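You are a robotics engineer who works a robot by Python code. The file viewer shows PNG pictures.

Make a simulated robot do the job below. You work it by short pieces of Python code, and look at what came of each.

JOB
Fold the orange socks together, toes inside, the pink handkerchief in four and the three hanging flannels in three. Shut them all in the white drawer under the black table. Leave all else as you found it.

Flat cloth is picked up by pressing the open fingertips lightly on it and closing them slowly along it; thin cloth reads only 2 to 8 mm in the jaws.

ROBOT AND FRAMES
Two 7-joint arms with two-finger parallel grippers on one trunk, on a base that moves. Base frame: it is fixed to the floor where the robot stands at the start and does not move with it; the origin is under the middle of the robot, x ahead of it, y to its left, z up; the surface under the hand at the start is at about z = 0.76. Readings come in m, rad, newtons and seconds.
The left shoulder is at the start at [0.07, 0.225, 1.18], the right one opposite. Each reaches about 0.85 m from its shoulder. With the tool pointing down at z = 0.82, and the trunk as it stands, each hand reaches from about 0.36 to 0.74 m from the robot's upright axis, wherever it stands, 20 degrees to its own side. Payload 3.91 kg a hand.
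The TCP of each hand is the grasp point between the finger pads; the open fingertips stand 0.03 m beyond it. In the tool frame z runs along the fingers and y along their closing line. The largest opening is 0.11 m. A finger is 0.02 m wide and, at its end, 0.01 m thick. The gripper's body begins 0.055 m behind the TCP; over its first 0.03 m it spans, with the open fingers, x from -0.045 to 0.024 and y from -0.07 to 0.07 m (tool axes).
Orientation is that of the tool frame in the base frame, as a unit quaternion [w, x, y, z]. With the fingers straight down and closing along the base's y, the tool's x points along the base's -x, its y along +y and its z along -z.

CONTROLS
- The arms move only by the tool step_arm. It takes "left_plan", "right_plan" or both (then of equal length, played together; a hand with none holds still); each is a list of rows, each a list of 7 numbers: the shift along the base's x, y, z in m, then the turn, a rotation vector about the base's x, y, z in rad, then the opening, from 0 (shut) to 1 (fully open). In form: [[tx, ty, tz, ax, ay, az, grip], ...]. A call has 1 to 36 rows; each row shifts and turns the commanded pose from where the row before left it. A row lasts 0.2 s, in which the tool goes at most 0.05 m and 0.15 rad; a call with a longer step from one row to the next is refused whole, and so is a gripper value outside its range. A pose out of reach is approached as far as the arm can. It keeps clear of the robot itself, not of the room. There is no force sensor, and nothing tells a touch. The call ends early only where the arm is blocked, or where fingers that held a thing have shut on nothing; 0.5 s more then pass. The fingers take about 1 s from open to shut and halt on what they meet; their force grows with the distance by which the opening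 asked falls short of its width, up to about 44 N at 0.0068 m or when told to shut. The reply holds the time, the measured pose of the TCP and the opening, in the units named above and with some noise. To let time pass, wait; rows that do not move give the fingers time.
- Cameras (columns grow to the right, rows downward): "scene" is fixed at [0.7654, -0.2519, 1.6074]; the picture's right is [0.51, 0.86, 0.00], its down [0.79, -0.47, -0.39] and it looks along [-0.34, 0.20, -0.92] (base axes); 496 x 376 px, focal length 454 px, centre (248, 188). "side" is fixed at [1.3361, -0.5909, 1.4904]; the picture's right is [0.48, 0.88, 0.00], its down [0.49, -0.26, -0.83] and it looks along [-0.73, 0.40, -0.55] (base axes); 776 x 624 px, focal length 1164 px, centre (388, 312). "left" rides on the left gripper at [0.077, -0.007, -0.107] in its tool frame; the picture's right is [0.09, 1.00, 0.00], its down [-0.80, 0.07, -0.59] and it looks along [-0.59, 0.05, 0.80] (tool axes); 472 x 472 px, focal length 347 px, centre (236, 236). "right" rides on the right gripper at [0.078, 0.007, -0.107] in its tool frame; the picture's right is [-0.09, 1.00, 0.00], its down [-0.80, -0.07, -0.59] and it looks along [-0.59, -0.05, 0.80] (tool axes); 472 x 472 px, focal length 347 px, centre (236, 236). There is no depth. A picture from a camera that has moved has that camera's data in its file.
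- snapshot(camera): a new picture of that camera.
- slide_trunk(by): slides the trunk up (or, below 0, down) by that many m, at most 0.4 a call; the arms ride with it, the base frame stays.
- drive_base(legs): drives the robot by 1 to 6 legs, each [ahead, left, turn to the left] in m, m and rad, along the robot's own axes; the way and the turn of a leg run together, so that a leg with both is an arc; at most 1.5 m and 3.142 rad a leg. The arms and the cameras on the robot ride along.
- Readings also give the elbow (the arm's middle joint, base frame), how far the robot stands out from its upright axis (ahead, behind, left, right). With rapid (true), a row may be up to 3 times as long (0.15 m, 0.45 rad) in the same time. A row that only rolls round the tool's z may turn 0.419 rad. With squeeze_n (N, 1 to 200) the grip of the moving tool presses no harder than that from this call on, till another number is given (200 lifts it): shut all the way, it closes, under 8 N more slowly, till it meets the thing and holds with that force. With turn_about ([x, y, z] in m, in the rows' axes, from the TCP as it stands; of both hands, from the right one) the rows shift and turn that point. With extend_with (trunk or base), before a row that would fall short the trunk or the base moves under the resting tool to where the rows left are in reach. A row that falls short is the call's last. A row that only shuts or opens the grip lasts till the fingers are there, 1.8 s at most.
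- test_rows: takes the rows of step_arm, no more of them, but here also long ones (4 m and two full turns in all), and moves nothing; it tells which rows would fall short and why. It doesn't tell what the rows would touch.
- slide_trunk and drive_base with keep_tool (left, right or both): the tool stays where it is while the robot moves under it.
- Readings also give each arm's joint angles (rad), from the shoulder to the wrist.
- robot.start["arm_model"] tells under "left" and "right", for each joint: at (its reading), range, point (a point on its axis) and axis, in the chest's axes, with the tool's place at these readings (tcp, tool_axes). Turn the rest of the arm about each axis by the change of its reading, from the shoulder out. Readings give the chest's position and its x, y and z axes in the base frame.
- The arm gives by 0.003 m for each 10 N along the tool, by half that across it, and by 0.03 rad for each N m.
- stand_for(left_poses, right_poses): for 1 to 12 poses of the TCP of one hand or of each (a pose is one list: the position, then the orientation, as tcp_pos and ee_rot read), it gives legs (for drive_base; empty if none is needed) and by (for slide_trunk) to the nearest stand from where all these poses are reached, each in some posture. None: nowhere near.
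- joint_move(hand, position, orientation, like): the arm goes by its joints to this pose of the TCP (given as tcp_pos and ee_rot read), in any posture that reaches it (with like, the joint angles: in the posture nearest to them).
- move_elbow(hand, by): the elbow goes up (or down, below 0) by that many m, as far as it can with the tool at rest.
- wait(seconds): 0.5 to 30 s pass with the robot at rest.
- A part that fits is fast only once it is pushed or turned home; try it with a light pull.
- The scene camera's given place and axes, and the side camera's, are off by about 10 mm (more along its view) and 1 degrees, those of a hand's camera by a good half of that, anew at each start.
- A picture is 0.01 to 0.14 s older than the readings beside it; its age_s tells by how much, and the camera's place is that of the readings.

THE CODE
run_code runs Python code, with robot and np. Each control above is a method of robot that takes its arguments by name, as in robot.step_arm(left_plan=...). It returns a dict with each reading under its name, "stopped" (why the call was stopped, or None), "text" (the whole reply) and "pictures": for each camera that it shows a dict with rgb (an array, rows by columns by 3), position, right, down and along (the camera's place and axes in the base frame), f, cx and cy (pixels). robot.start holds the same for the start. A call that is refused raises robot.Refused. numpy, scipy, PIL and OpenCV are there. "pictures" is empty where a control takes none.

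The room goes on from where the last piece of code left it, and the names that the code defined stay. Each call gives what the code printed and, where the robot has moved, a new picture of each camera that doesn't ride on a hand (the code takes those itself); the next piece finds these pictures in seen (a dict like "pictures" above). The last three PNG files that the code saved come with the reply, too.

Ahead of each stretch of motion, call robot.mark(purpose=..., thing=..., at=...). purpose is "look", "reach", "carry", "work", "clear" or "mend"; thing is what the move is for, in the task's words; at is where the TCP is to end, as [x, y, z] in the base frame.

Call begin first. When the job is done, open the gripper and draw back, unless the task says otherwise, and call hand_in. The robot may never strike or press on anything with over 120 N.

Request:
begin()

```text
The code runs in /workdir/runs/start0.
clock: 0.0
left_tcp_pos: [0.4982, 0.0586, 0.9365]
left_ee_rot: [-0.001, 0.0, 1.0, 0.0]
left_opening: 0.1098
left_joint angles: [1.874, 0.326, -1.908, 1.585, -1.328, 0.281, 2.815]
left_elbow: [0.349, 0.303, 1.26]
right_tcp_pos: [0.4149, -0.3903, 0.9821]
right_ee_rot: [0.001, 0.001, 1.0, 0.002]
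right_opening: 0.1098
right_joint angles: [-0.311, 2.183, 0.169, 1.983, -1.134, 0.445, 2.238]
right_elbow: [0.142, -0.469, 1.34]
trunk travel left (down, up): [-0.675, 0.265]
robot x, y, heading: [-0.001, 0.0024, 0.006]
stands out: [0.54, 0.26, 0.37, 0.55]
chest position: [0.0047, -0.0017, 1.1797]
chest axes: [[1.0, 0.0, -0.004], [0.0, 1.0, 0.0014], [0.004, -0.0014, 1.0]]
at 0 s; pictures: scene, side
```

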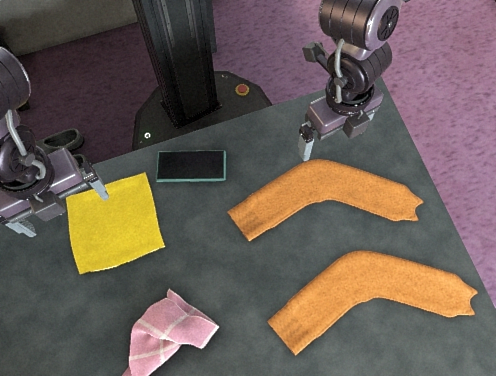

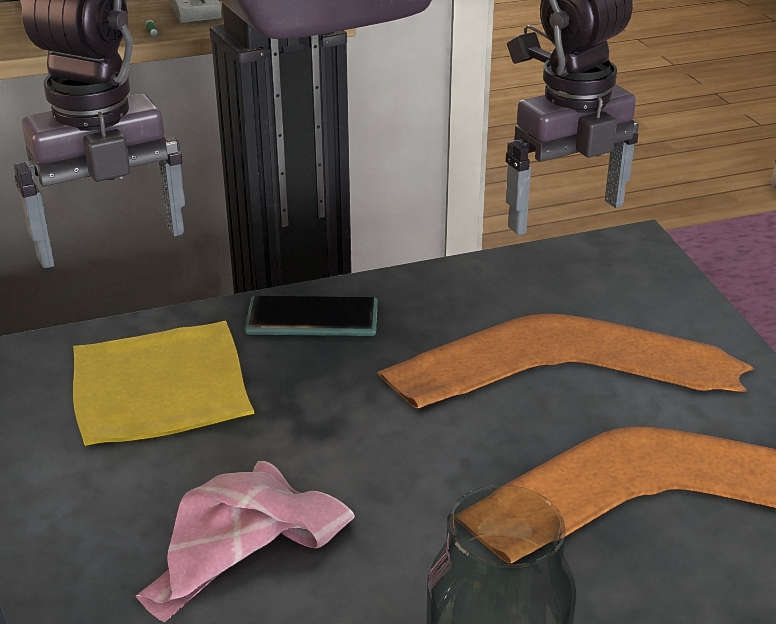

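```python
import numpy as np, cv2
from PIL import Image
print(robot.start.keys())
print(robot.start['arm_model'])
for c in ['left','right','scene','side']:
    r=robot.snapshot(camera=c)
    p=r['pictures'][c]
    print(c,{k:v for k,v in p.items() if k!='rgb'})
    globals()['p_'+c]=p
def save(p,name,s=2,crop=None):
    im=p['rgb'] if isinstance(p,dict) else p
    if crop: im=im[crop[1]:crop[3],crop[0]:crop[2]]
    im=cv2.resize(np.asarray(im).astype(np.uint8),None,fx=s,fy=s,interpolation=cv2.INTER_CUBIC)
    Image.fromarray(im).save(name)
save(p_left,'left.png');save(p_right,'right.png');save(p_scene,'scene.png',2.5)
print(r.keys())
print(r['text'])
```

```text
dict_keys(['stopped', 'text', 'clock', 'left_tcp_pos', 'left_ee_rot', 'left_opening', 'left_joint angles', 'left_elbow', 'right_tcp_pos', 'right_ee_rot', 'right_opening', 'right_joint angles', 'right_elbow', 'trunk travel left (down, up)', 'robot x, y, heading', 'stands out', 'chest position', 'chest axes', 'pictures', 'arm_model'])
{'left': {'at': [1.87396, 0.3269, -1.90712, 1.58493, -1.3282, 0.281, 2.81469], 'range': [[-1.15192, 2.96706], [-0.40143, 2.56563], [-2.56563, 2.56563], [0.03491, 2.51327], [-1.46608, 1.46608], [-2.00713, 2.00713], [-3.00197, 3.00197]], 'point': [[0.0653, 0.1567, 0.0002], [0.0653, 0.2267, 0.0001], [0.1465, 0.2556, 0.0259], [0.3439, 0.3052, 0.0815], [0.4692, 0.0553, 0.0228], [0.4894, 0.0617, -0.0492], [0.4898, 0.0616, -0.1042]], 'axis': [[0.0, -1.0, 0.0014], [-0.3023, 0.0013, 0.9532], [-0.9027, -0.3215, -0.2858], [0.1844, 0.3112, -0.9323], [-0.9081, -0.3089, -0.2827], [-0.3207, 0.9472, -0.0049], [-0.0069, 0.0028, 1.0]], 'slides': [False, False, False, False, False, False, False], 'tcp': [0.4907, 0.0612, -0.2391], 'tool_axes': [[-1.0, 0.0005, -0.0069], [0.0005, 1.0, -0.0028], [0.0069, -0.0028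, -1.0]]}, 'right': {'at': [-0.31154, 2.18271, 0.16912, 1.98304, -1.13411, 0.44558, 2.23681], 'range': [[-1.15192, 2.96706], [-0.40143, 2.56563], [-2.56563, 2.56563], [0.03491, 2.51327], [-1.46608, 1.46608], [-2.00713, 2.00713], [-3.00197, 3.00197]], 'point': [[0.0653, -0.1533, 0.0007], [0.0653, -0.2233, 0.0008], [0.0809, -0.2969, 0.0502], [0.1371, -0.4667, 0.162], [0.3845, -0.3624, 0.0645], [0.4051, -0.3877, -0.003], [0.4057, -0.3877, -0.058]], 'axis': [[0.0, -1.0, 0.0014], [-0.9531, 0.0004, 0.3027], [0.1739, -0.8178, 0.5487], [0.0837, 0.5674, 0.8192], [0.5524, -0.7106, 0.4357], [0.7869, 0.617, 0.0085], [0.01, 0.0011, -0.9999]], 'slides': [False, False, False, False, False, False, False], 'tcp': [0.407, -0.3875, -0.193], 'tool_axes': [[-0.9999, 0.0012, -0.01], [0.0012, 1.0, 0.0011], [0.01, 0.0011, -0.9999]]}}
left {'position': array([0.4208, 0.051 , 1.0437]), 'right': array([-0.0885,  0.9961,  0.0013]), 'down': array([0.8013, 0.0705, 0.5941]), 'along': array([ 0.5917,  0.0536, -0.8043]), 'f': 346.6, 'cx': 236.0, 'cy': 236.0, 'age_s': 0.042}
right {'position': array([ 0.3373, -0.3845,  1.0897]), 'right': array([0.0881, 0.9961, 0.0054]), 'down': array([ 0.7995, -0.0739,  0.5961]), 'along': array([ 0.5941, -0.0482, -0.8029]), 'f': 346.6, 'cx': 236.0, 'cy': 236.0, 'age_s': 0.019}
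scene {'position': array([ 0.7654, -0.2519,  1.6074]), 'right': array([0.5116, 0.8592, 0.    ]), 'down': array([ 0.7895, -0.4701, -0.3946]), 'along': array([-0.339 ,  0.2019, -0.9189]), 'f': 453.8, 'cx': 248.0, 'cy': 188.0, 'age_s': 0.019}
side {'position': array([ 1.3361, -0.5909,  1.4904]), 'right': array([0.4764, 0.8792, 0.    ]), 'down': array([ 0.4865, -0.2636, -0.8329]), 'along': array([-0.7323,  0.3968, -0.5534]), 'f': 1164.4, 'cx': 388.0, 'cy': 312.0, 'age_s': 0.022}
dict_keys(['stopped', 'text', 'taken', 'pictures'])
taken
at 0 s; pictures: left.png, right.png, scene.png
```

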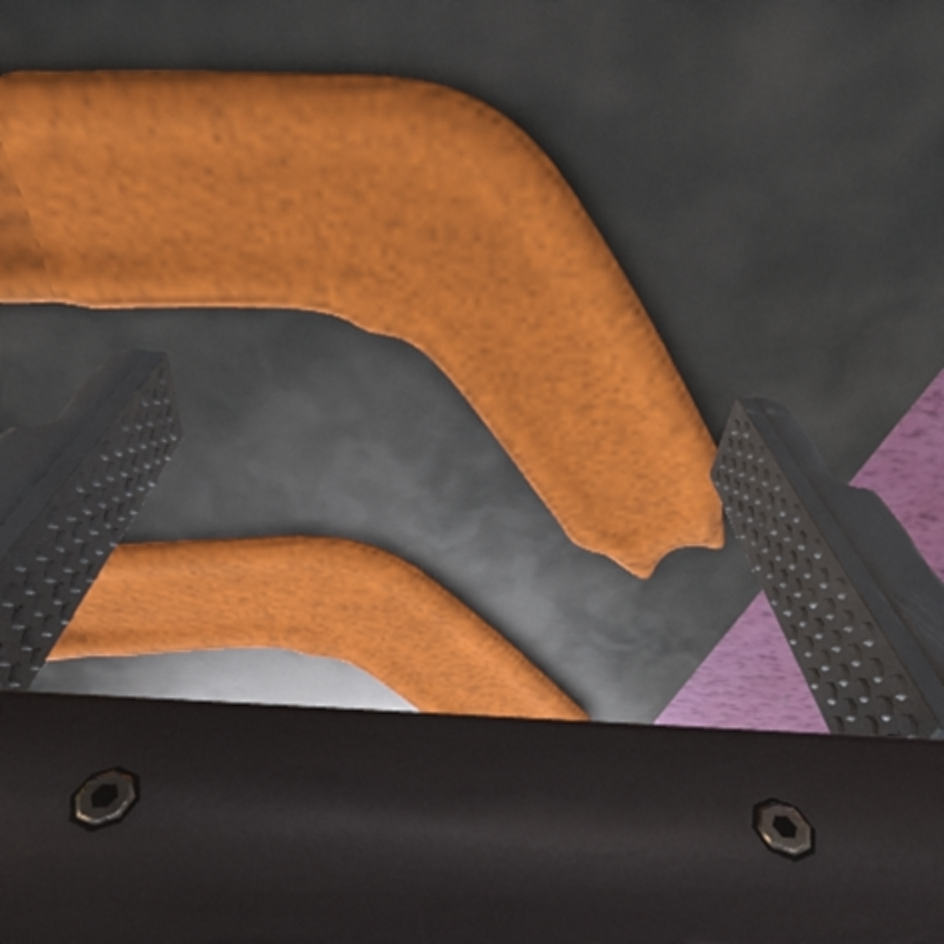

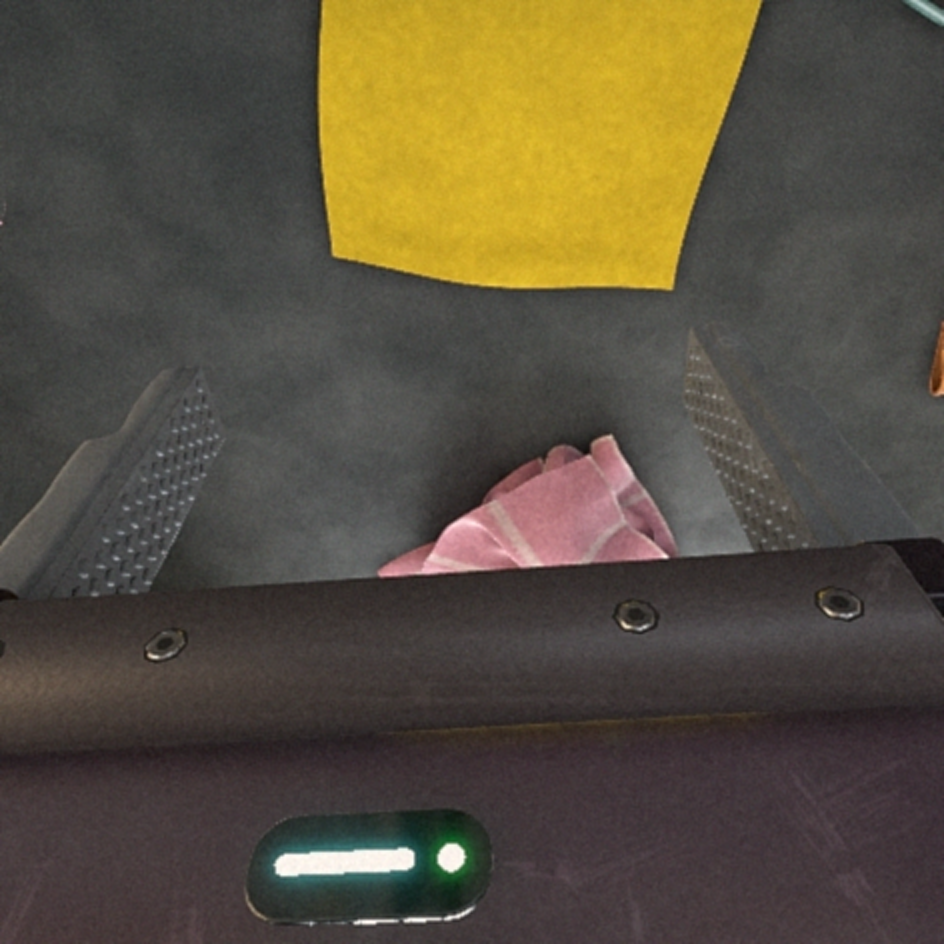

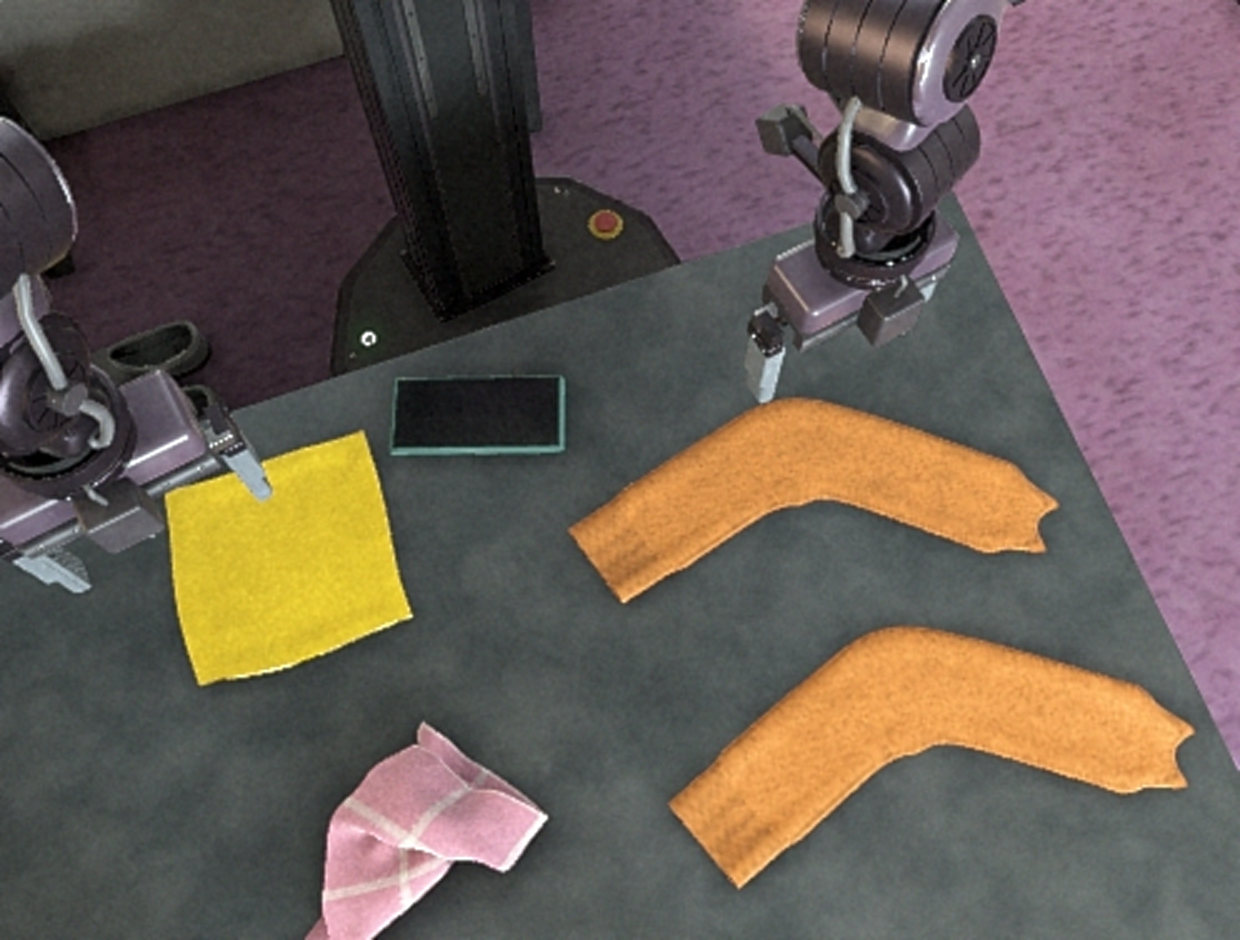

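```python
from scipy.spatial.transform import Rotation as Rot
def ray(p,u,v):
    d=np.array(p['along'])+np.array(p['right'])*(u-p['cx'])/p['f']+np.array(p['down'])*(v-p['cy'])/p['f']
    return np.array(p['position']),d
def hit(p,u,v,z=0.76):
    o,d=ray(p,u,v); return o+d*(z-o[2])/d[2]
def proj(p,X):
    X=np.asarray(X,float)-np.array(p['position'])
    a=X@np.array(p['along'])
    return np.stack([p['cx']+p['f']*(X@np.array(p['right']))/a,p['cy']+p['f']*(X@np.array(p['down']))/a],-1)
def tri(*obs):
    A=np.zeros((3,3));b=np.zeros(3)
    for p,u,v in obs:
        o,d=ray(p,u,v);d=d/np.linalg.norm(d);M=np.eye(3)-np.outer(d,d);A+=M;b+=M@o
    X=np.linalg.solve(A,b)
    return X,[np.round(proj(p,X)-[u,v],1) for p,u,v in obs]
def top(p,name=None,xr=(0.15,0.95),yr=(-0.75,0.45),z=0.76,res=0.001,grid=0.05):
    # image: up = +x, left = +y
    xs=np.arange(xr[1],xr[0],-res);ys=np.arange(yr[1],yr[0],-res)
    X,Y=np.meshgrid(xs,ys,indexing='ij')
    P=np.stack([X,Y,np.full_like(X,z)],-1)
    uv=proj(p,P).astype(np.float32)
    a=(P-np.array(p['position']))@np.array(p['along'])
    uv[a<0.01]=-10
    im=cv2.remap(np.asarray(p['rgb']).astype(np.uint8),uv[...,0]-0.5,uv[...,1]-0.5,cv2.INTER_CUBIC)
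    raw=im.copy()
    if grid:
        ov=im.copy()
        for x in np.arange(np.ceil(xr[0]/grid)*grid,xr[1],grid):
            r=int(round((xr[1]-x)/res));cv2.line(ov,(0,r),(im.shape[1],r),(255,255,255),1)
        for y in np.arange(np.ceil(yr[0]/grid)*grid,yr[1],grid):
            c=int(round((yr[1]-y)/res));cv2.line(ov,(c,0),(c,im.shape[0]),(255,255,255),1)
        im=cv2.addWeighted(ov,0.25,im,0.75,0)
        for x in np.arange(np.ceil(xr[0]/grid)*grid,xr[1],grid):
            r=int(round((xr[1]-x)/res));cv2.putText(im,'%.2f'%x,(2,r-2),0,0.4,(0,255,255),1)
        for y in np.arange(np.ceil(yr[0]/grid)*grid,yr[1],grid):
            c=int(round((yr[1]-y)/res));cv2.putText(im,'%.2f'%y,(c-14,12),0,0.4,(0,255,255),1)
    if name: Image.fromarray(im).save(name)
    return im
top(p_scene,'t1.png');top(p_side,'t2.png');
save(p_side,'side.png',1.7)
```

```text
at 0 s; pictures: t1.png, t2.png, side.png
```

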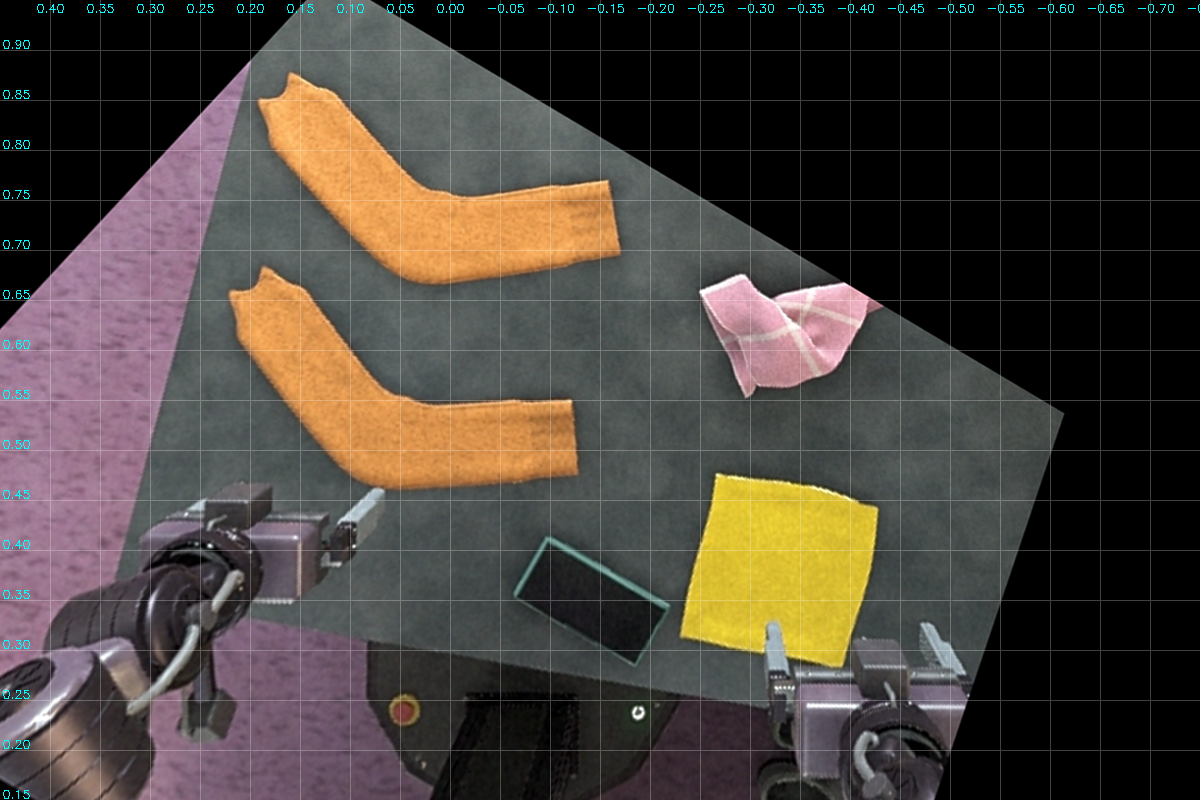

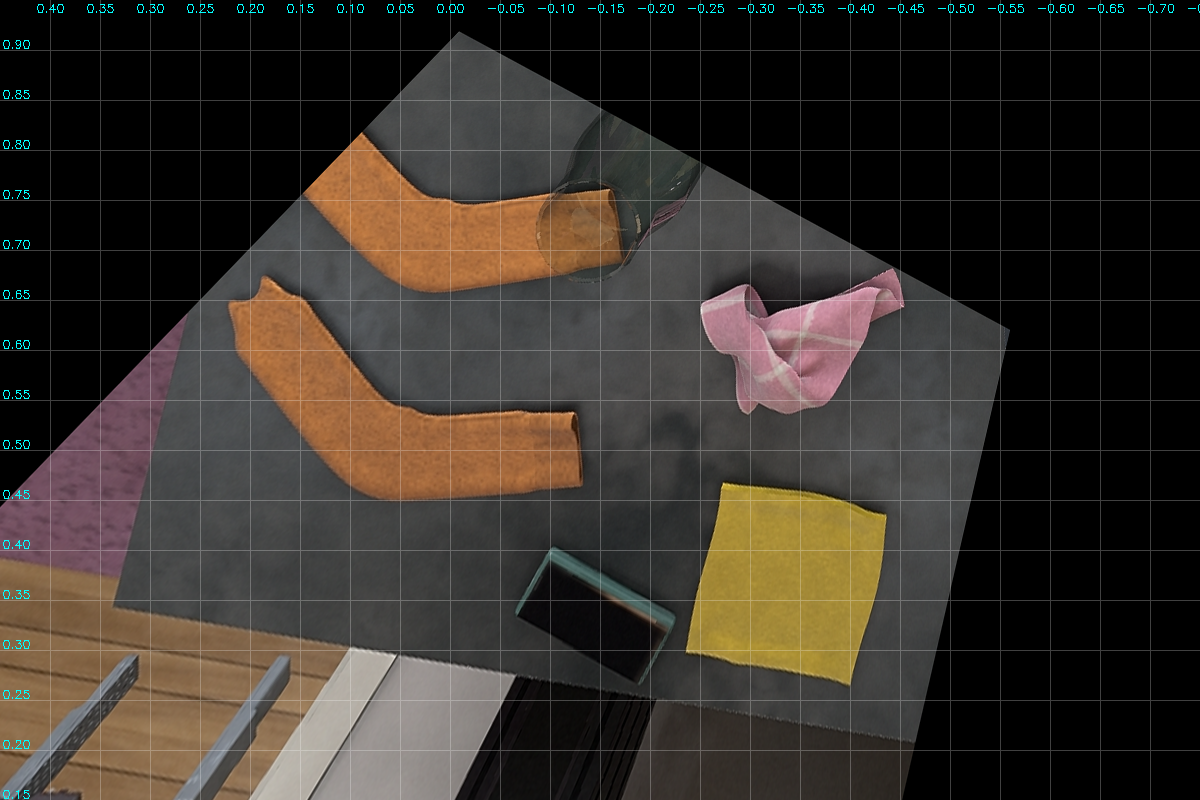

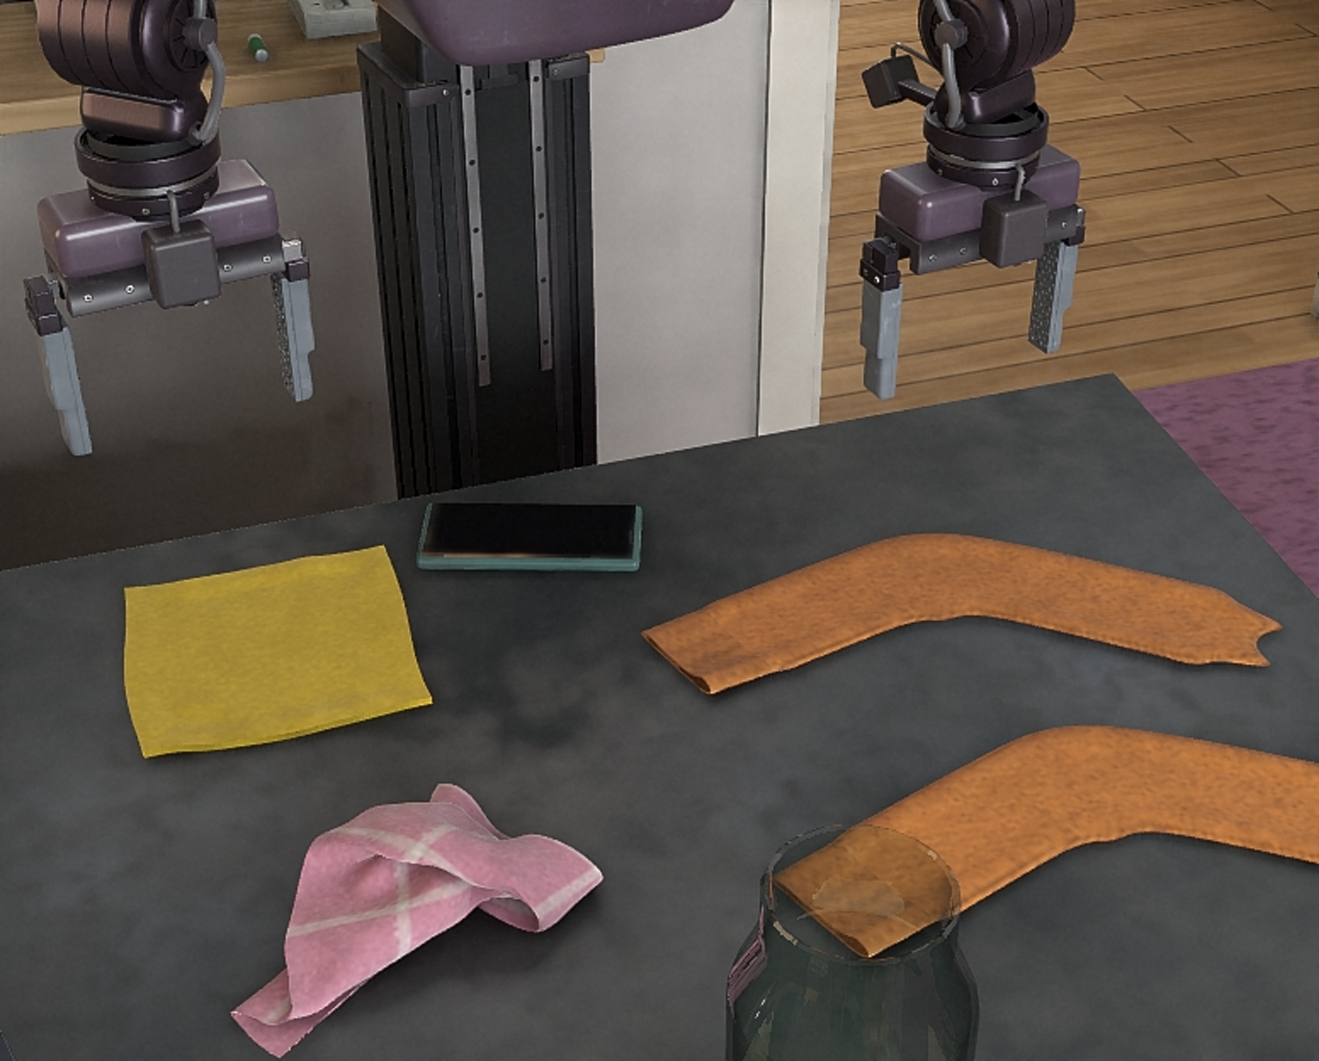

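```python
from scipy.spatial.transform import Slerp
R0=Rot.from_quat([0,1,0,0])  # xyzw: tool down
def q2R(q): return Rot.from_quat([q[1],q[2],q[3],q[0]])
def R2q(R): q=R.as_quat(); return [float(q[3]),float(q[0]),float(q[1]),float(q[2])]
def ori(yaw=0,tilt=0,roll=0):
    # yaw about z (deg); tilt: fingers swing toward the hand's 'ahead'; roll: fingers swing toward hand's left
    return Rot.from_euler('z',yaw,degrees=True)*Rot.from_euler('y',-tilt,degrees=True)*Rot.from_euler('x',roll,degrees=True)*R0
S={'last':robot.start}
G={'left':1.0,'right':1.0}
def upd(r):
    if 'left_tcp_pos' in r: S['last']=r
    return r
def pos(h): return np.array(S['last'][h+'_tcp_pos'])
def rot(h): return q2R(S['last'][h+'_ee_rot'])
def show(r=None):
    r=r or S['last']
    for h in ['left','right']:
        R=q2R(r[h+'_ee_rot']); e=(R*R0.inv()).as_euler('ZYX',degrees=True)
        print(h,np.round(r[h+'_tcp_pos'],4),'yaw/tilt/roll',np.round([e[0],-e[1],e[2]],1),'open',r[h+'_opening'],'J',np.round(r[h+'_joint angles'],2),'elb',r[h+'_elbow'])
    print('base',r['robot x, y, heading'],'chest z',r['chest position'][2],'t',r['clock'],'stopped',r['stopped'])
def seg_rows(p0,Ra,g0,p1,Rb,g1,n,ease=False):
    rows=[];rv=(Rb*Ra.inv()).as_rotvec();s0=0
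    for i in range(1,n+1):
        s=i/n
        if ease: s=0.5*s+0.5*(3*s*s-2*s**3)
        rows.append(list((p1-p0)*(s-s0))+list(rv*(s-s0))+[float(np.clip(g0+(g1-g0)*s,0,1))]);s0=s
    return rows
def plan(L=None,R=None,v=0.04,w=0.13):
    # L,R: lists of waypoints (pos|None, Rot|None, grip|None[, step])
    W={'left':L,'right':R};hs=[h for h in W if W[h] is not None]
    cur={h:(pos(h),rot(h),G[h]) for h in hs};out={h:[] for h in hs}
    for k in range(len(W[hs[0]])):
        nx={};n=1
        for h in hs:
            wp=list(W[h][k])+[None]*4;c=cur[h]
            p=c[0] if wp[0] is None else np.array(wp[0],float);Rr=c[1] if wp[1] is None else wp[1];g=c[2] if wp[2] is None else wp[2]
            vv=wp[3] or v
            n=max(n,int(np.ceil(np.linalg.norm(p-c[0])/vv-1e-6)),int(np.ceil((Rr*c[1].inv()).magnitude()/w-1e-6)))
            nx[h]=(p,Rr,g)
        for h in hs:
            out[h]+=seg_rows(*cur[h],*nx[h],n);cur[h]=nx[h]
    return {h+'_plan':[[float(x) for x in r] for r in out[h]] for h in hs}
def run(pl,quiet=False,**kw):
    n=len(next(iter(pl.values())))
    for i in range(0,n,36):
        r=upd(robot.step_arm(**{k:v[i:i+36] for k,v in pl.items()},**kw))
        for k,v in pl.items(): G[k[:-5]]=v[min(i+35,n-1)][6]
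        if r['stopped']: print('STOPPED',r['stopped'],r['text']);break
    if not quiet: show(r)
    return r
def test(pl):
    n=len(next(iter(pl.values())))
    r=robot.test_rows(**{k:v[:36] for k,v in pl.items()});print(n,'rows:',r['text']);return r
def snap(c,name=None,s=2,flip=True):
    p=robot.snapshot(camera=c)['pictures'][c]
    if name:
        im=p['rgb'][::-1,::-1] if (flip and c in('left','right')) else p['rgb']
        save(np.ascontiguousarray(im),name,s)
    return p
def uf(u,v,s=2): return 472-u/s,472-v/s   # pixel from flipped, scaled hand picture
pl=plan(L=[([0.50,0.12,1.2],ori(10,38),1)],R=[([0.42,-0.40,1.22],ori(-50,38),1)])
test(pl)
```

```text
9 rows: left hand would fall short: row 6, 7, 9 (row 6: joint 5, 7 at its end (1 is at the shoulder); short by 0.009 m and 0.035 rad; the last pose is in reach with the trunk moved by -0.05 m; with extend_with the robot looks for a place from which the rows are in reach)
right hand would fall short: row 8, 9 (row 8: joint 5, 7 at its end (1 is at the shoulder); short by 0.009 m and 0.035 rad; the last pose is in reach with the trunk moved by 0.05 m; with extend_with the robot looks for a place from which the rows are in reach)
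at 0 s; pictures: scene, side
```

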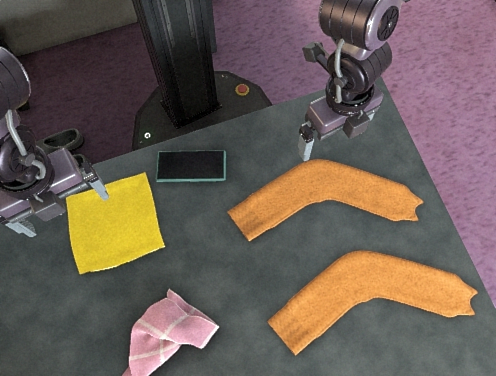

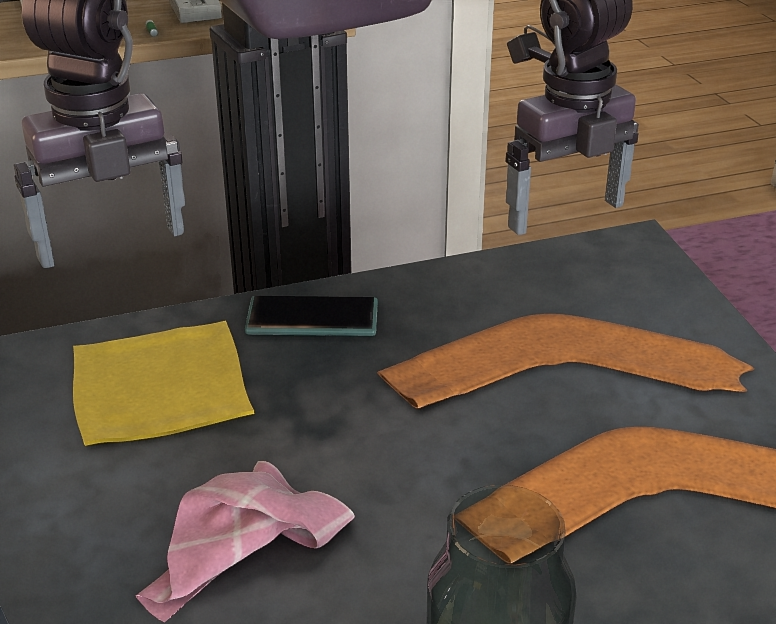

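```python
for L,R in [(([0.55,0.12,1.12],ori(-5,38),1),([0.45,-0.45,1.15],ori(-50,38),1)),
            (([0.55,0.15,1.15],ori(0,40),1),([0.45,-0.48,1.15],ori(-55,42),1)),
            (([0.58,0.2,1.15],ori(10,42),1),([0.42,-0.50,1.15],ori(-60,42),1))]:
    test(plan(L=[L],R=[R]))
```

```text
9 rows: right hand would fall short: row 9 (row 9: joint 5, 7 at its end (1 is at the shoulder); short by 0.009 m and 0.07 rad; the last pose is in reach with the trunk moved by -0.05 m; with extend_with the robot looks for a place from which the rows are in reach)
10 rows: right hand would fall short: row 10 (row 10: joint 5, 7 at its end (1 is at the shoulder); short by 0.018 m and 0.105 rad; another posture of the arm reaches the last pose; with extend_with the robot looks for a place from which the rows are in reach)
10 rows: right hand would fall short: row 9, 10 (row 9: joint 5, 7 at its end (1 is at the shoulder); short by 0.005 m and 0.035 rad; another posture of the arm reaches the last pose; with extend_with the robot looks for a place from which the rows are in reach)
at 0 s; pictures: scene, side
```

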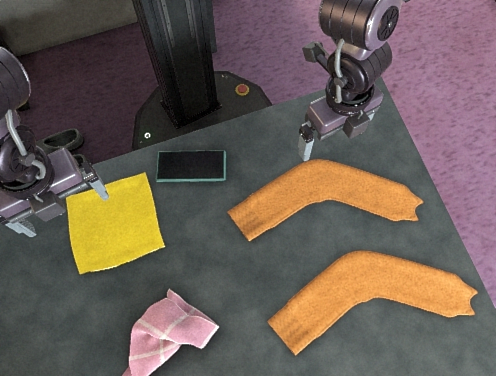

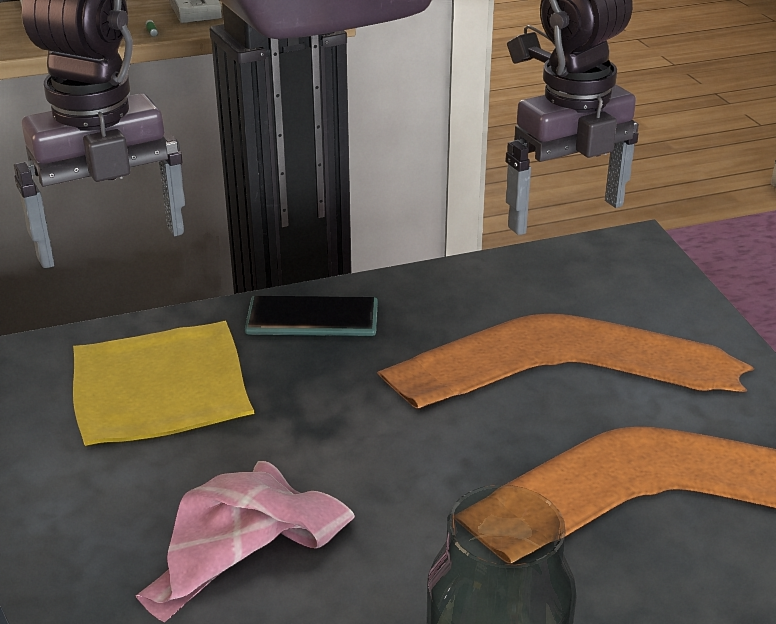

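```python
from scipy.optimize import least_squares
AM=robot.start['arm_model']
def chest(r=None):
    r=r or S['last']; return np.array(r['chest position']),np.array(r['chest axes']).T
def fk(h,q,ch=None):
    m=AM[h];Rm=np.eye(3);t=np.zeros(3);pts=[]
    for i in range(7):
        p=np.array(m['point'][i]);a=np.array(m['axis'][i]);a=a/np.linalg.norm(a)
        pts.append(Rm@p+t)
        Ri=Rot.from_rotvec(a*(q[i]-m['at'][i])).as_matrix()
        t=Rm@(p-Ri@p)+t;Rm=Rm@Ri
    P=Rm@np.array(m['tcp'])+t;A=Rm@np.array(m['tool_axes']).T
    c,C=ch or chest()
    return c+C@P,Rot.from_matrix(C@A),np.array([c+C@p for p in pts])
def ik(h,P,R,q0=None,ch=None,wq=0.003):
    q0=np.array(S['last'][h+'_joint angles'] if q0 is None else q0);rg=np.array(AM[h]['range'])
    def f(q):
        p,r,_=fk(h,q,ch);return np.r_[p-P,0.3*(r*R.inv()).as_rotvec(),wq*(q-q0)]
    s=least_squares(f,np.clip(q0,rg[:,0]+0.03,rg[:,1]-0.03),bounds=(rg[:,0]+0.02,rg[:,1]-0.02))
    return s.x,np.linalg.norm(s.fun[:6])
for h in ['left','right']:
    p,r,pts=fk(h,S['last'][h+'_joint angles']);print(p,R2q(r),pts.round(3))
for R in [([0.47,-0.48,1.15],ori(-25,30,-30),1),([0.47,-0.48,1.15],ori(-20,30,-38),1),([0.5,-0.5,1.12],ori(-15,28,-42),1)]:
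    print(R[1].apply([-0.4,0,0.9]))
    test(plan(L=[([0.55,0.15,1.15],ori(0,40),1)],R=[R]))
```

```text
[0.49427789 0.05977842 0.93843814] [0.0013480982016932576, 0.00046086707448666684, 0.9999989529176735, -0.0002537643296963371] [[0.07  0.155 1.18 ]
 [0.07  0.225 1.18 ]
 [0.151 0.254 1.205]
 [0.349 0.303 1.26 ]
 [0.474 0.053 1.2  ]
 [0.494 0.06  1.128]
 [0.494 0.06  1.073]]
[ 0.41111814 -0.38905992  0.98473513] [0.003449834266368014, 0.0011808420588158726, 0.9999929443016693, 0.0009031071062064446] [[ 0.07  -0.155  1.18 ]
 [ 0.07  -0.225  1.18 ]
 [ 0.086 -0.299  1.229]
 [ 0.142 -0.469  1.341]
 [ 0.389 -0.364  1.242]
 [ 0.41  -0.389  1.175]
 [ 0.41  -0.389  1.12 ]]
[ 0.47697451 -0.71893693 -0.475     ]
8 rows: every row is in reach
[ 0.46922686 -0.76044054 -0.4141936 ]
8 rows: every row is in reach
[ 0.48857703 -0.7543753  -0.40275352]
8 rows: every row is in reach
at 0 s; pictures: scene, side
```

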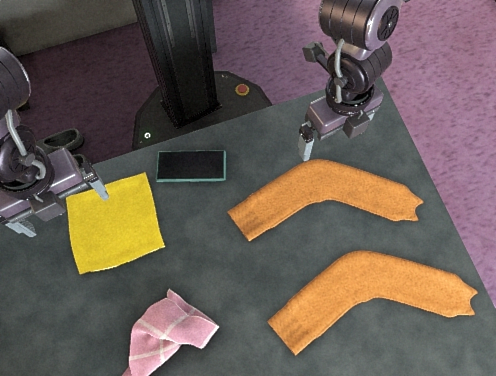

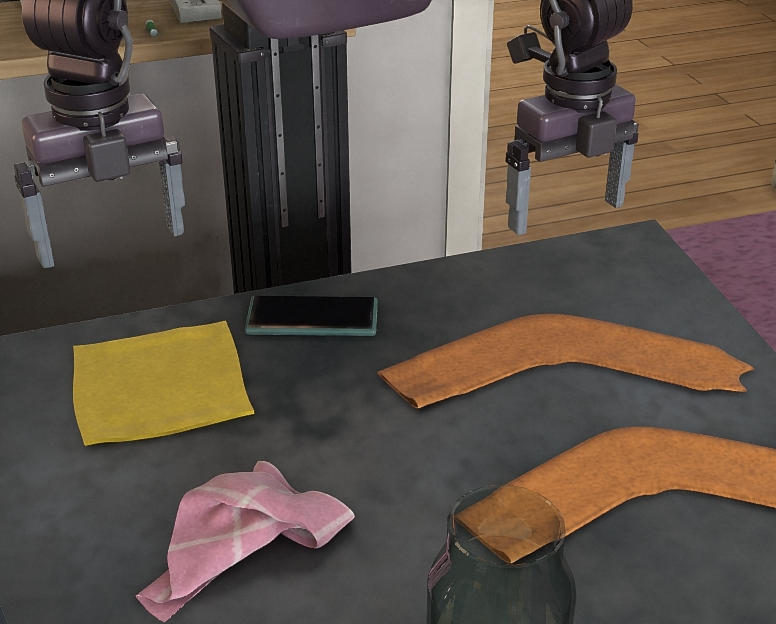

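```python
robot.mark(purpose='look',thing='hanging flannels',at=[0.47,-0.48,1.15])
run(plan(L=[([0.55,0.15,1.15],ori(0,40),1)],R=[([0.47,-0.48,1.15],ori(-25,25,-30),1)]))
l1=snap('left','left.png');r1=snap('right','right.png')
```

```text
left [0.5485 0.1517 1.1504] yaw/tilt/roll [-0.2 40.  -0. ] open 0.1098 J [ 2.4   0.7  -1.95  1.96 -1.26 -0.02  2.81] elb [0.238, 0.405, 1.354]
right [ 0.4685 -0.4788  1.1514] yaw/tilt/roll [-25.   24.9 -29.8] open 0.1098 J [-0.28  2.55  0.25  1.78 -1.42  0.24  2.65] elb [0.158, -0.387, 1.418]
base [-0.001, 0.0024, 0.006] chest z 1.1803 t 2.6 stopped None
at 3 s; pictures: scene, side, left.png, right.png
```

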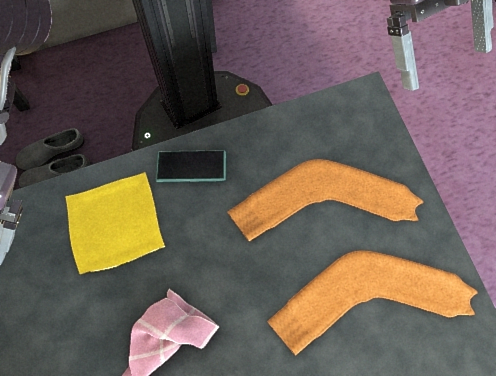

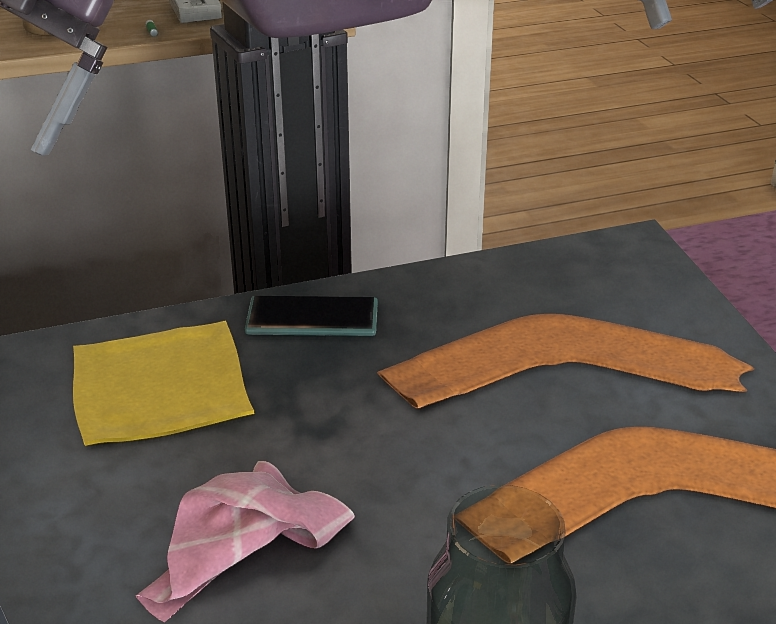

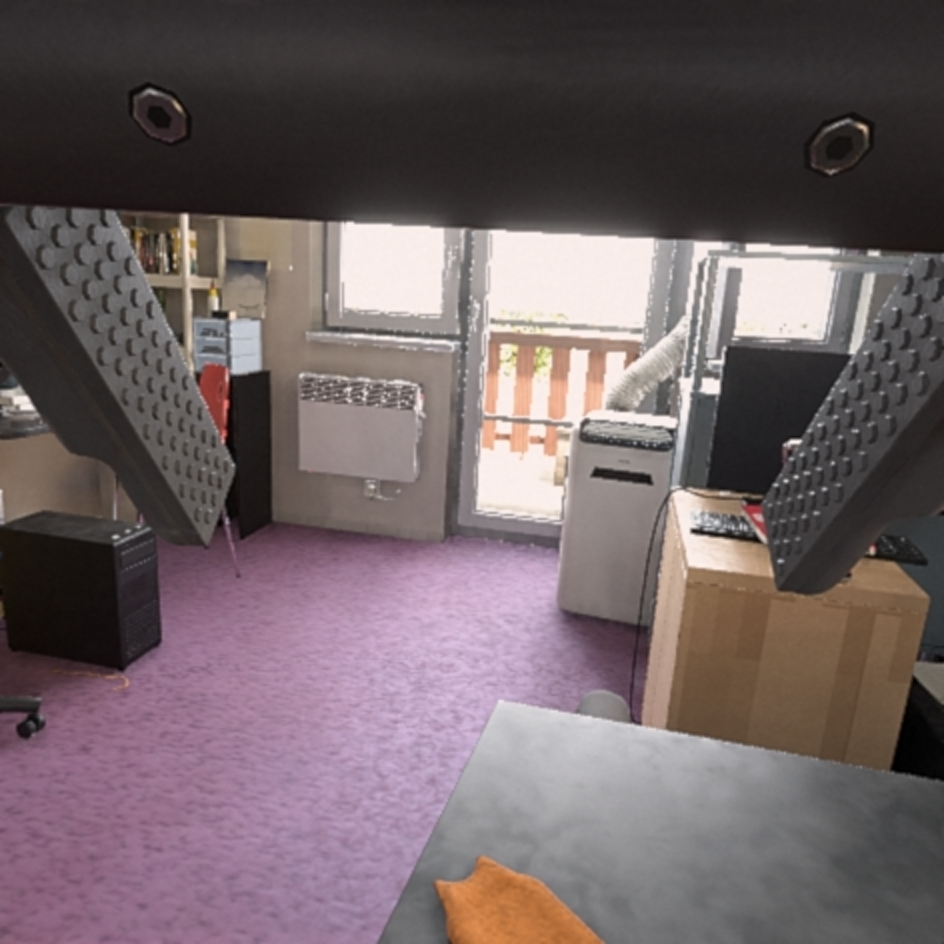

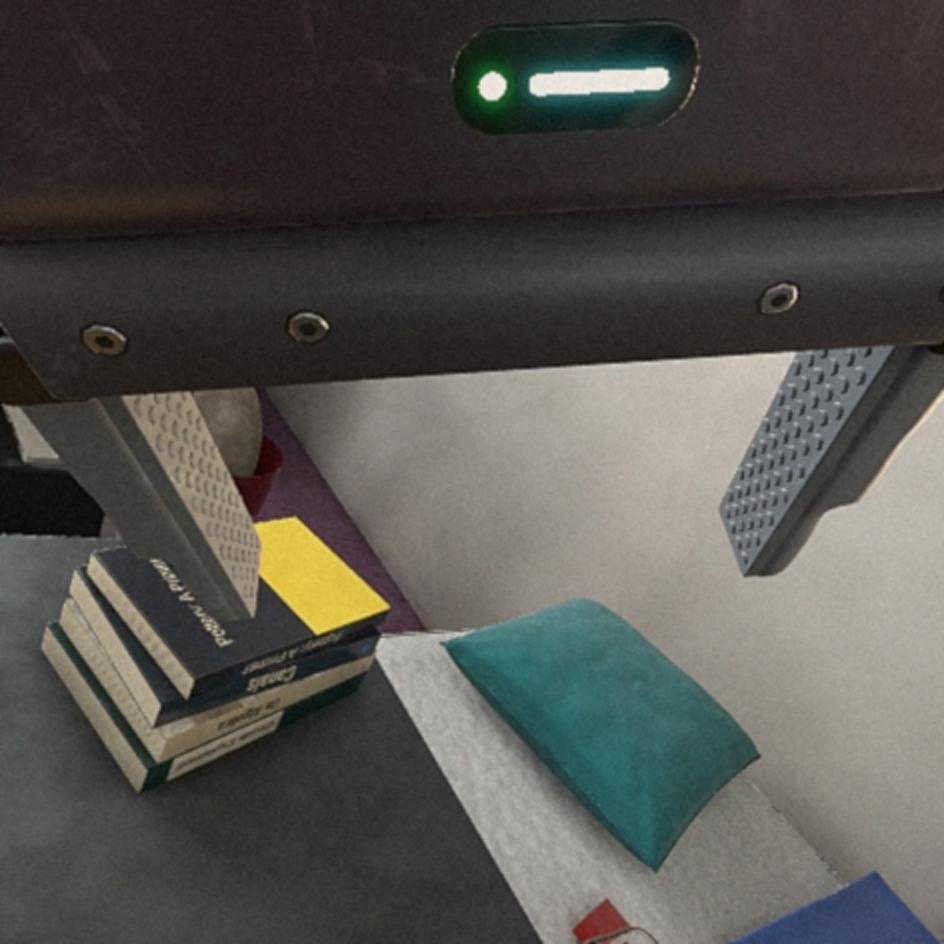

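```python
sc=seen['scene'];sd=seen['side']
print('table FL',hit(sd,654,220),hit(sc,377,72),'far L',hit(l1,*uf(498,700)),'far',hit(l1,*uf(940,778)),'left edge',hit(l1,*uf(380,940)))
print('right edge',hit(r1,*uf(375,655)),hit(r1,*uf(542,940)),'far',hit(r1,*uf(5,535)))
print('books',hit(r1,*uf(140,793)),hit(r1,*uf(375,668)),hit(r1,*uf(42,648)))
print('counter foot',hit(sc,22,55,0),hit(sc,135,22,0))
print('shoes',hit(sc,80,135,0.03),hit(sc,20,155,0.03),hit(sc,85,160,0.03))
print('carpet edge',hit(sd,665,228,0),hit(sd,775,210,0))
print('wall foot',hit(r1,*uf(265,395),0),hit(r1,*uf(425,628),0))
print('pc',hit(l1,*uf(125,670),0),'box',hit(l1,*uf(640,725),0))
save(sc,'scene.png',2.5)
top(r1,'t1.png',xr=(0.1,1.3),yr=(-1.4,0.0),res=0.0015,grid=0.1);
```

```text
table FL [0.34457922 0.33555927 0.76      ] [0.35582506 0.33473855 0.76      ] far L [1.1088353  0.13558236 0.76      ] far [ 1.03817598 -0.29882697  0.76      ] left edge [0.80081384 0.20757737 0.76      ]
right edge [ 0.73984643 -0.83248766  0.76      ] [ 0.45746799 -0.78754125  0.76      ] far [ 0.96820324 -0.56652484  0.76      ]
books [ 0.67649627 -0.58173166  0.76      ] [ 0.72470635 -0.82170288  0.76      ] [ 0.82396145 -0.55991926  0.76      ]
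counter foot [-8.85868879e-01 -4.28436312e-01 -2.22044605e-16] [-8.01815505e-01  7.99634830e-02 -2.22044605e-16]
shoes [-0.35619302 -0.36264563  0.03      ] [-0.39248515 -0.59848902  0.03      ] [-0.24230298 -0.38892825  0.03      ]
carpet edge [-0.63995907  1.29725637  0.        ] [-5.76633101e-01  1.61815626e+00 -2.22044605e-16]
wall foot [ 2.86385236 -2.06818951  0.        ] [ 1.3847997  -1.84394607  0.        ]
pc [2.33460352 1.30039763 0.        ] box [ 2.27803096 -0.30493677  0.        ]
at 3 s; pictures: scene.png, t1.png
```

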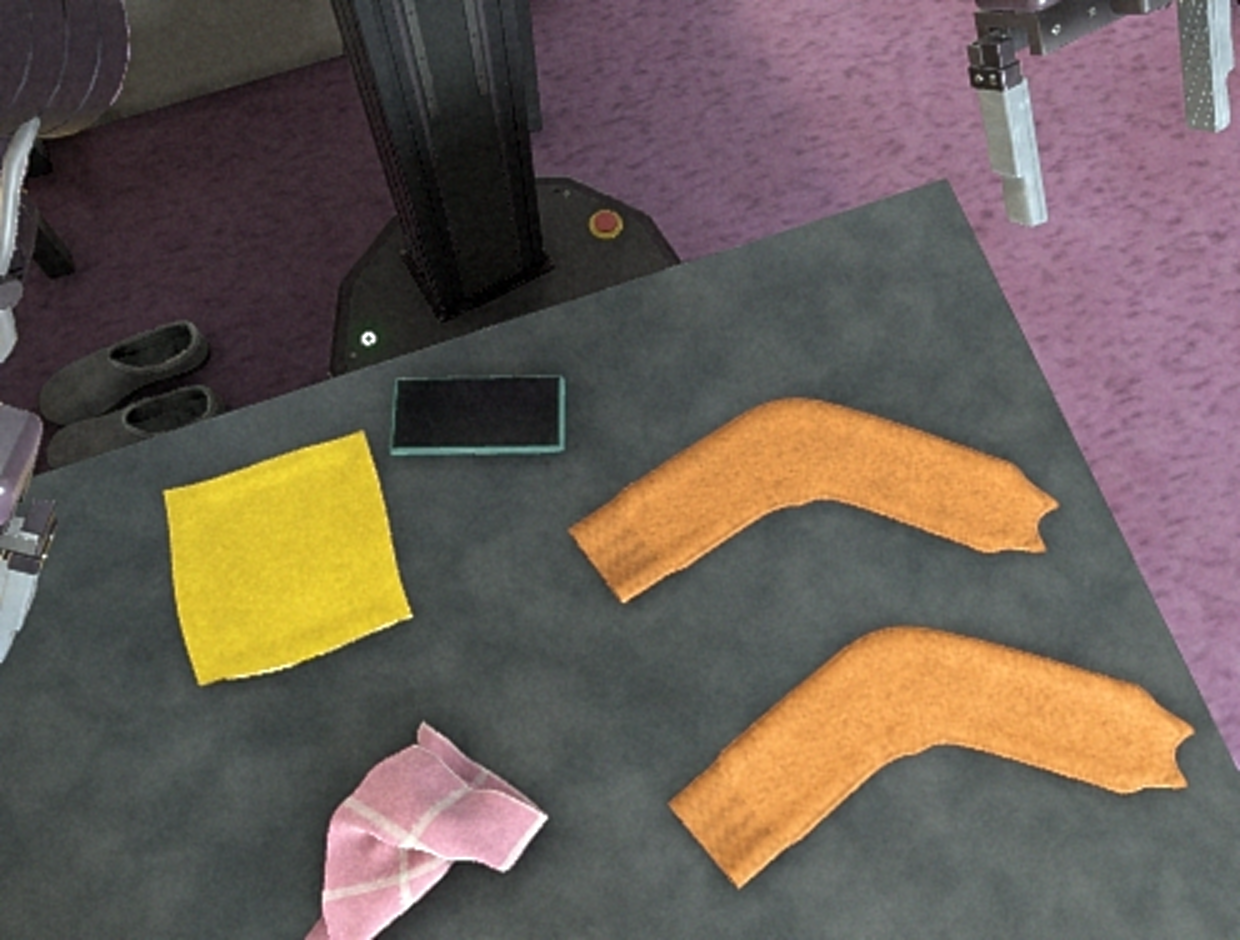

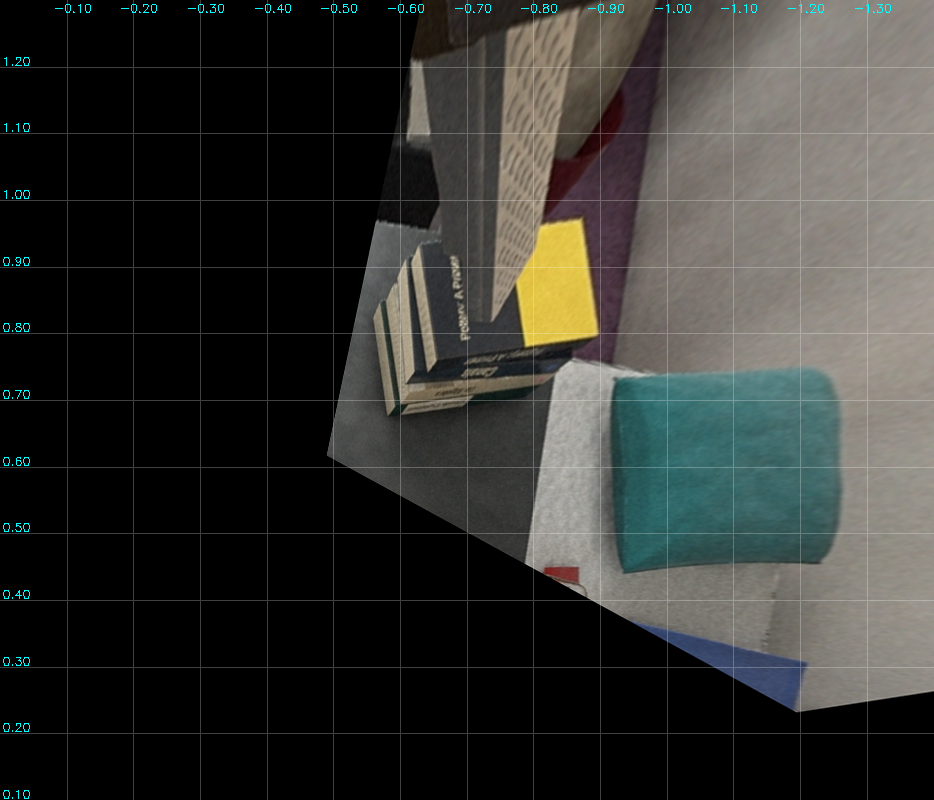

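```python
def az(R):
    d=R.apply([-0.4,0,0.92]);return np.round([np.degrees(np.arctan2(d[1],d[0])),np.degrees(np.arcsin(d[2]/np.linalg.norm(d)))])
for L,R in [(([0.42,0.52,1.15],ori(45,42,18),1),([0.25,-0.60,1.15],ori(-70,30,-30),1)),
            (([0.40,0.55,1.15],ori(55,45,10),1),([0.20,-0.62,1.12],ori(-80,35,-25),1))]:
    print(az(L[1]),az(R[1]));test(plan(L=[L],R=[R]))
```

```text
[ 63. -22.] [-102.  -29.]
10 rows: left hand would fall short: row 7, 8, 9, 10 (row 7: joint 3, 5, 7 at its end (1 is at the shoulder); short by 0.033 m and 0.087 rad; another posture of the arm reaches the last pose; with extend_with the robot looks for a place from which the rows are in reach)
right hand would fall short: row 5, 7, 9 (row 5: joint 2, 5 at its end (1 is at the shoulder); short by 0.024 m and 0.087 rad; another posture of the arm reaches the last pose; with extend_with the robot looks for a place from which the rows are in reach)
[ 65. -21.] [-106.  -27.]
11 rows: left hand would fall short: row 7, 8, 9, 10, 11 (row 7: joint 1, 3, 5, 7 at its end (1 is at the shoulder); short by 0.029 m and 0.087 rad; another posture of the arm reaches the last pose; with extend_with the robot looks for a place from which the rows are in reach)
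right hand would fall short: row 7, 8, 9, 10, 11 (row 7: joint 2, 5, 7 at its end (1 is at the shoulder); short by 0.018 m and 0.07 rad; another posture of the arm reaches the last pose; with extend_with the robot looks for a place from which the rows are in reach)
at 3 s; pictures: scene, side
```

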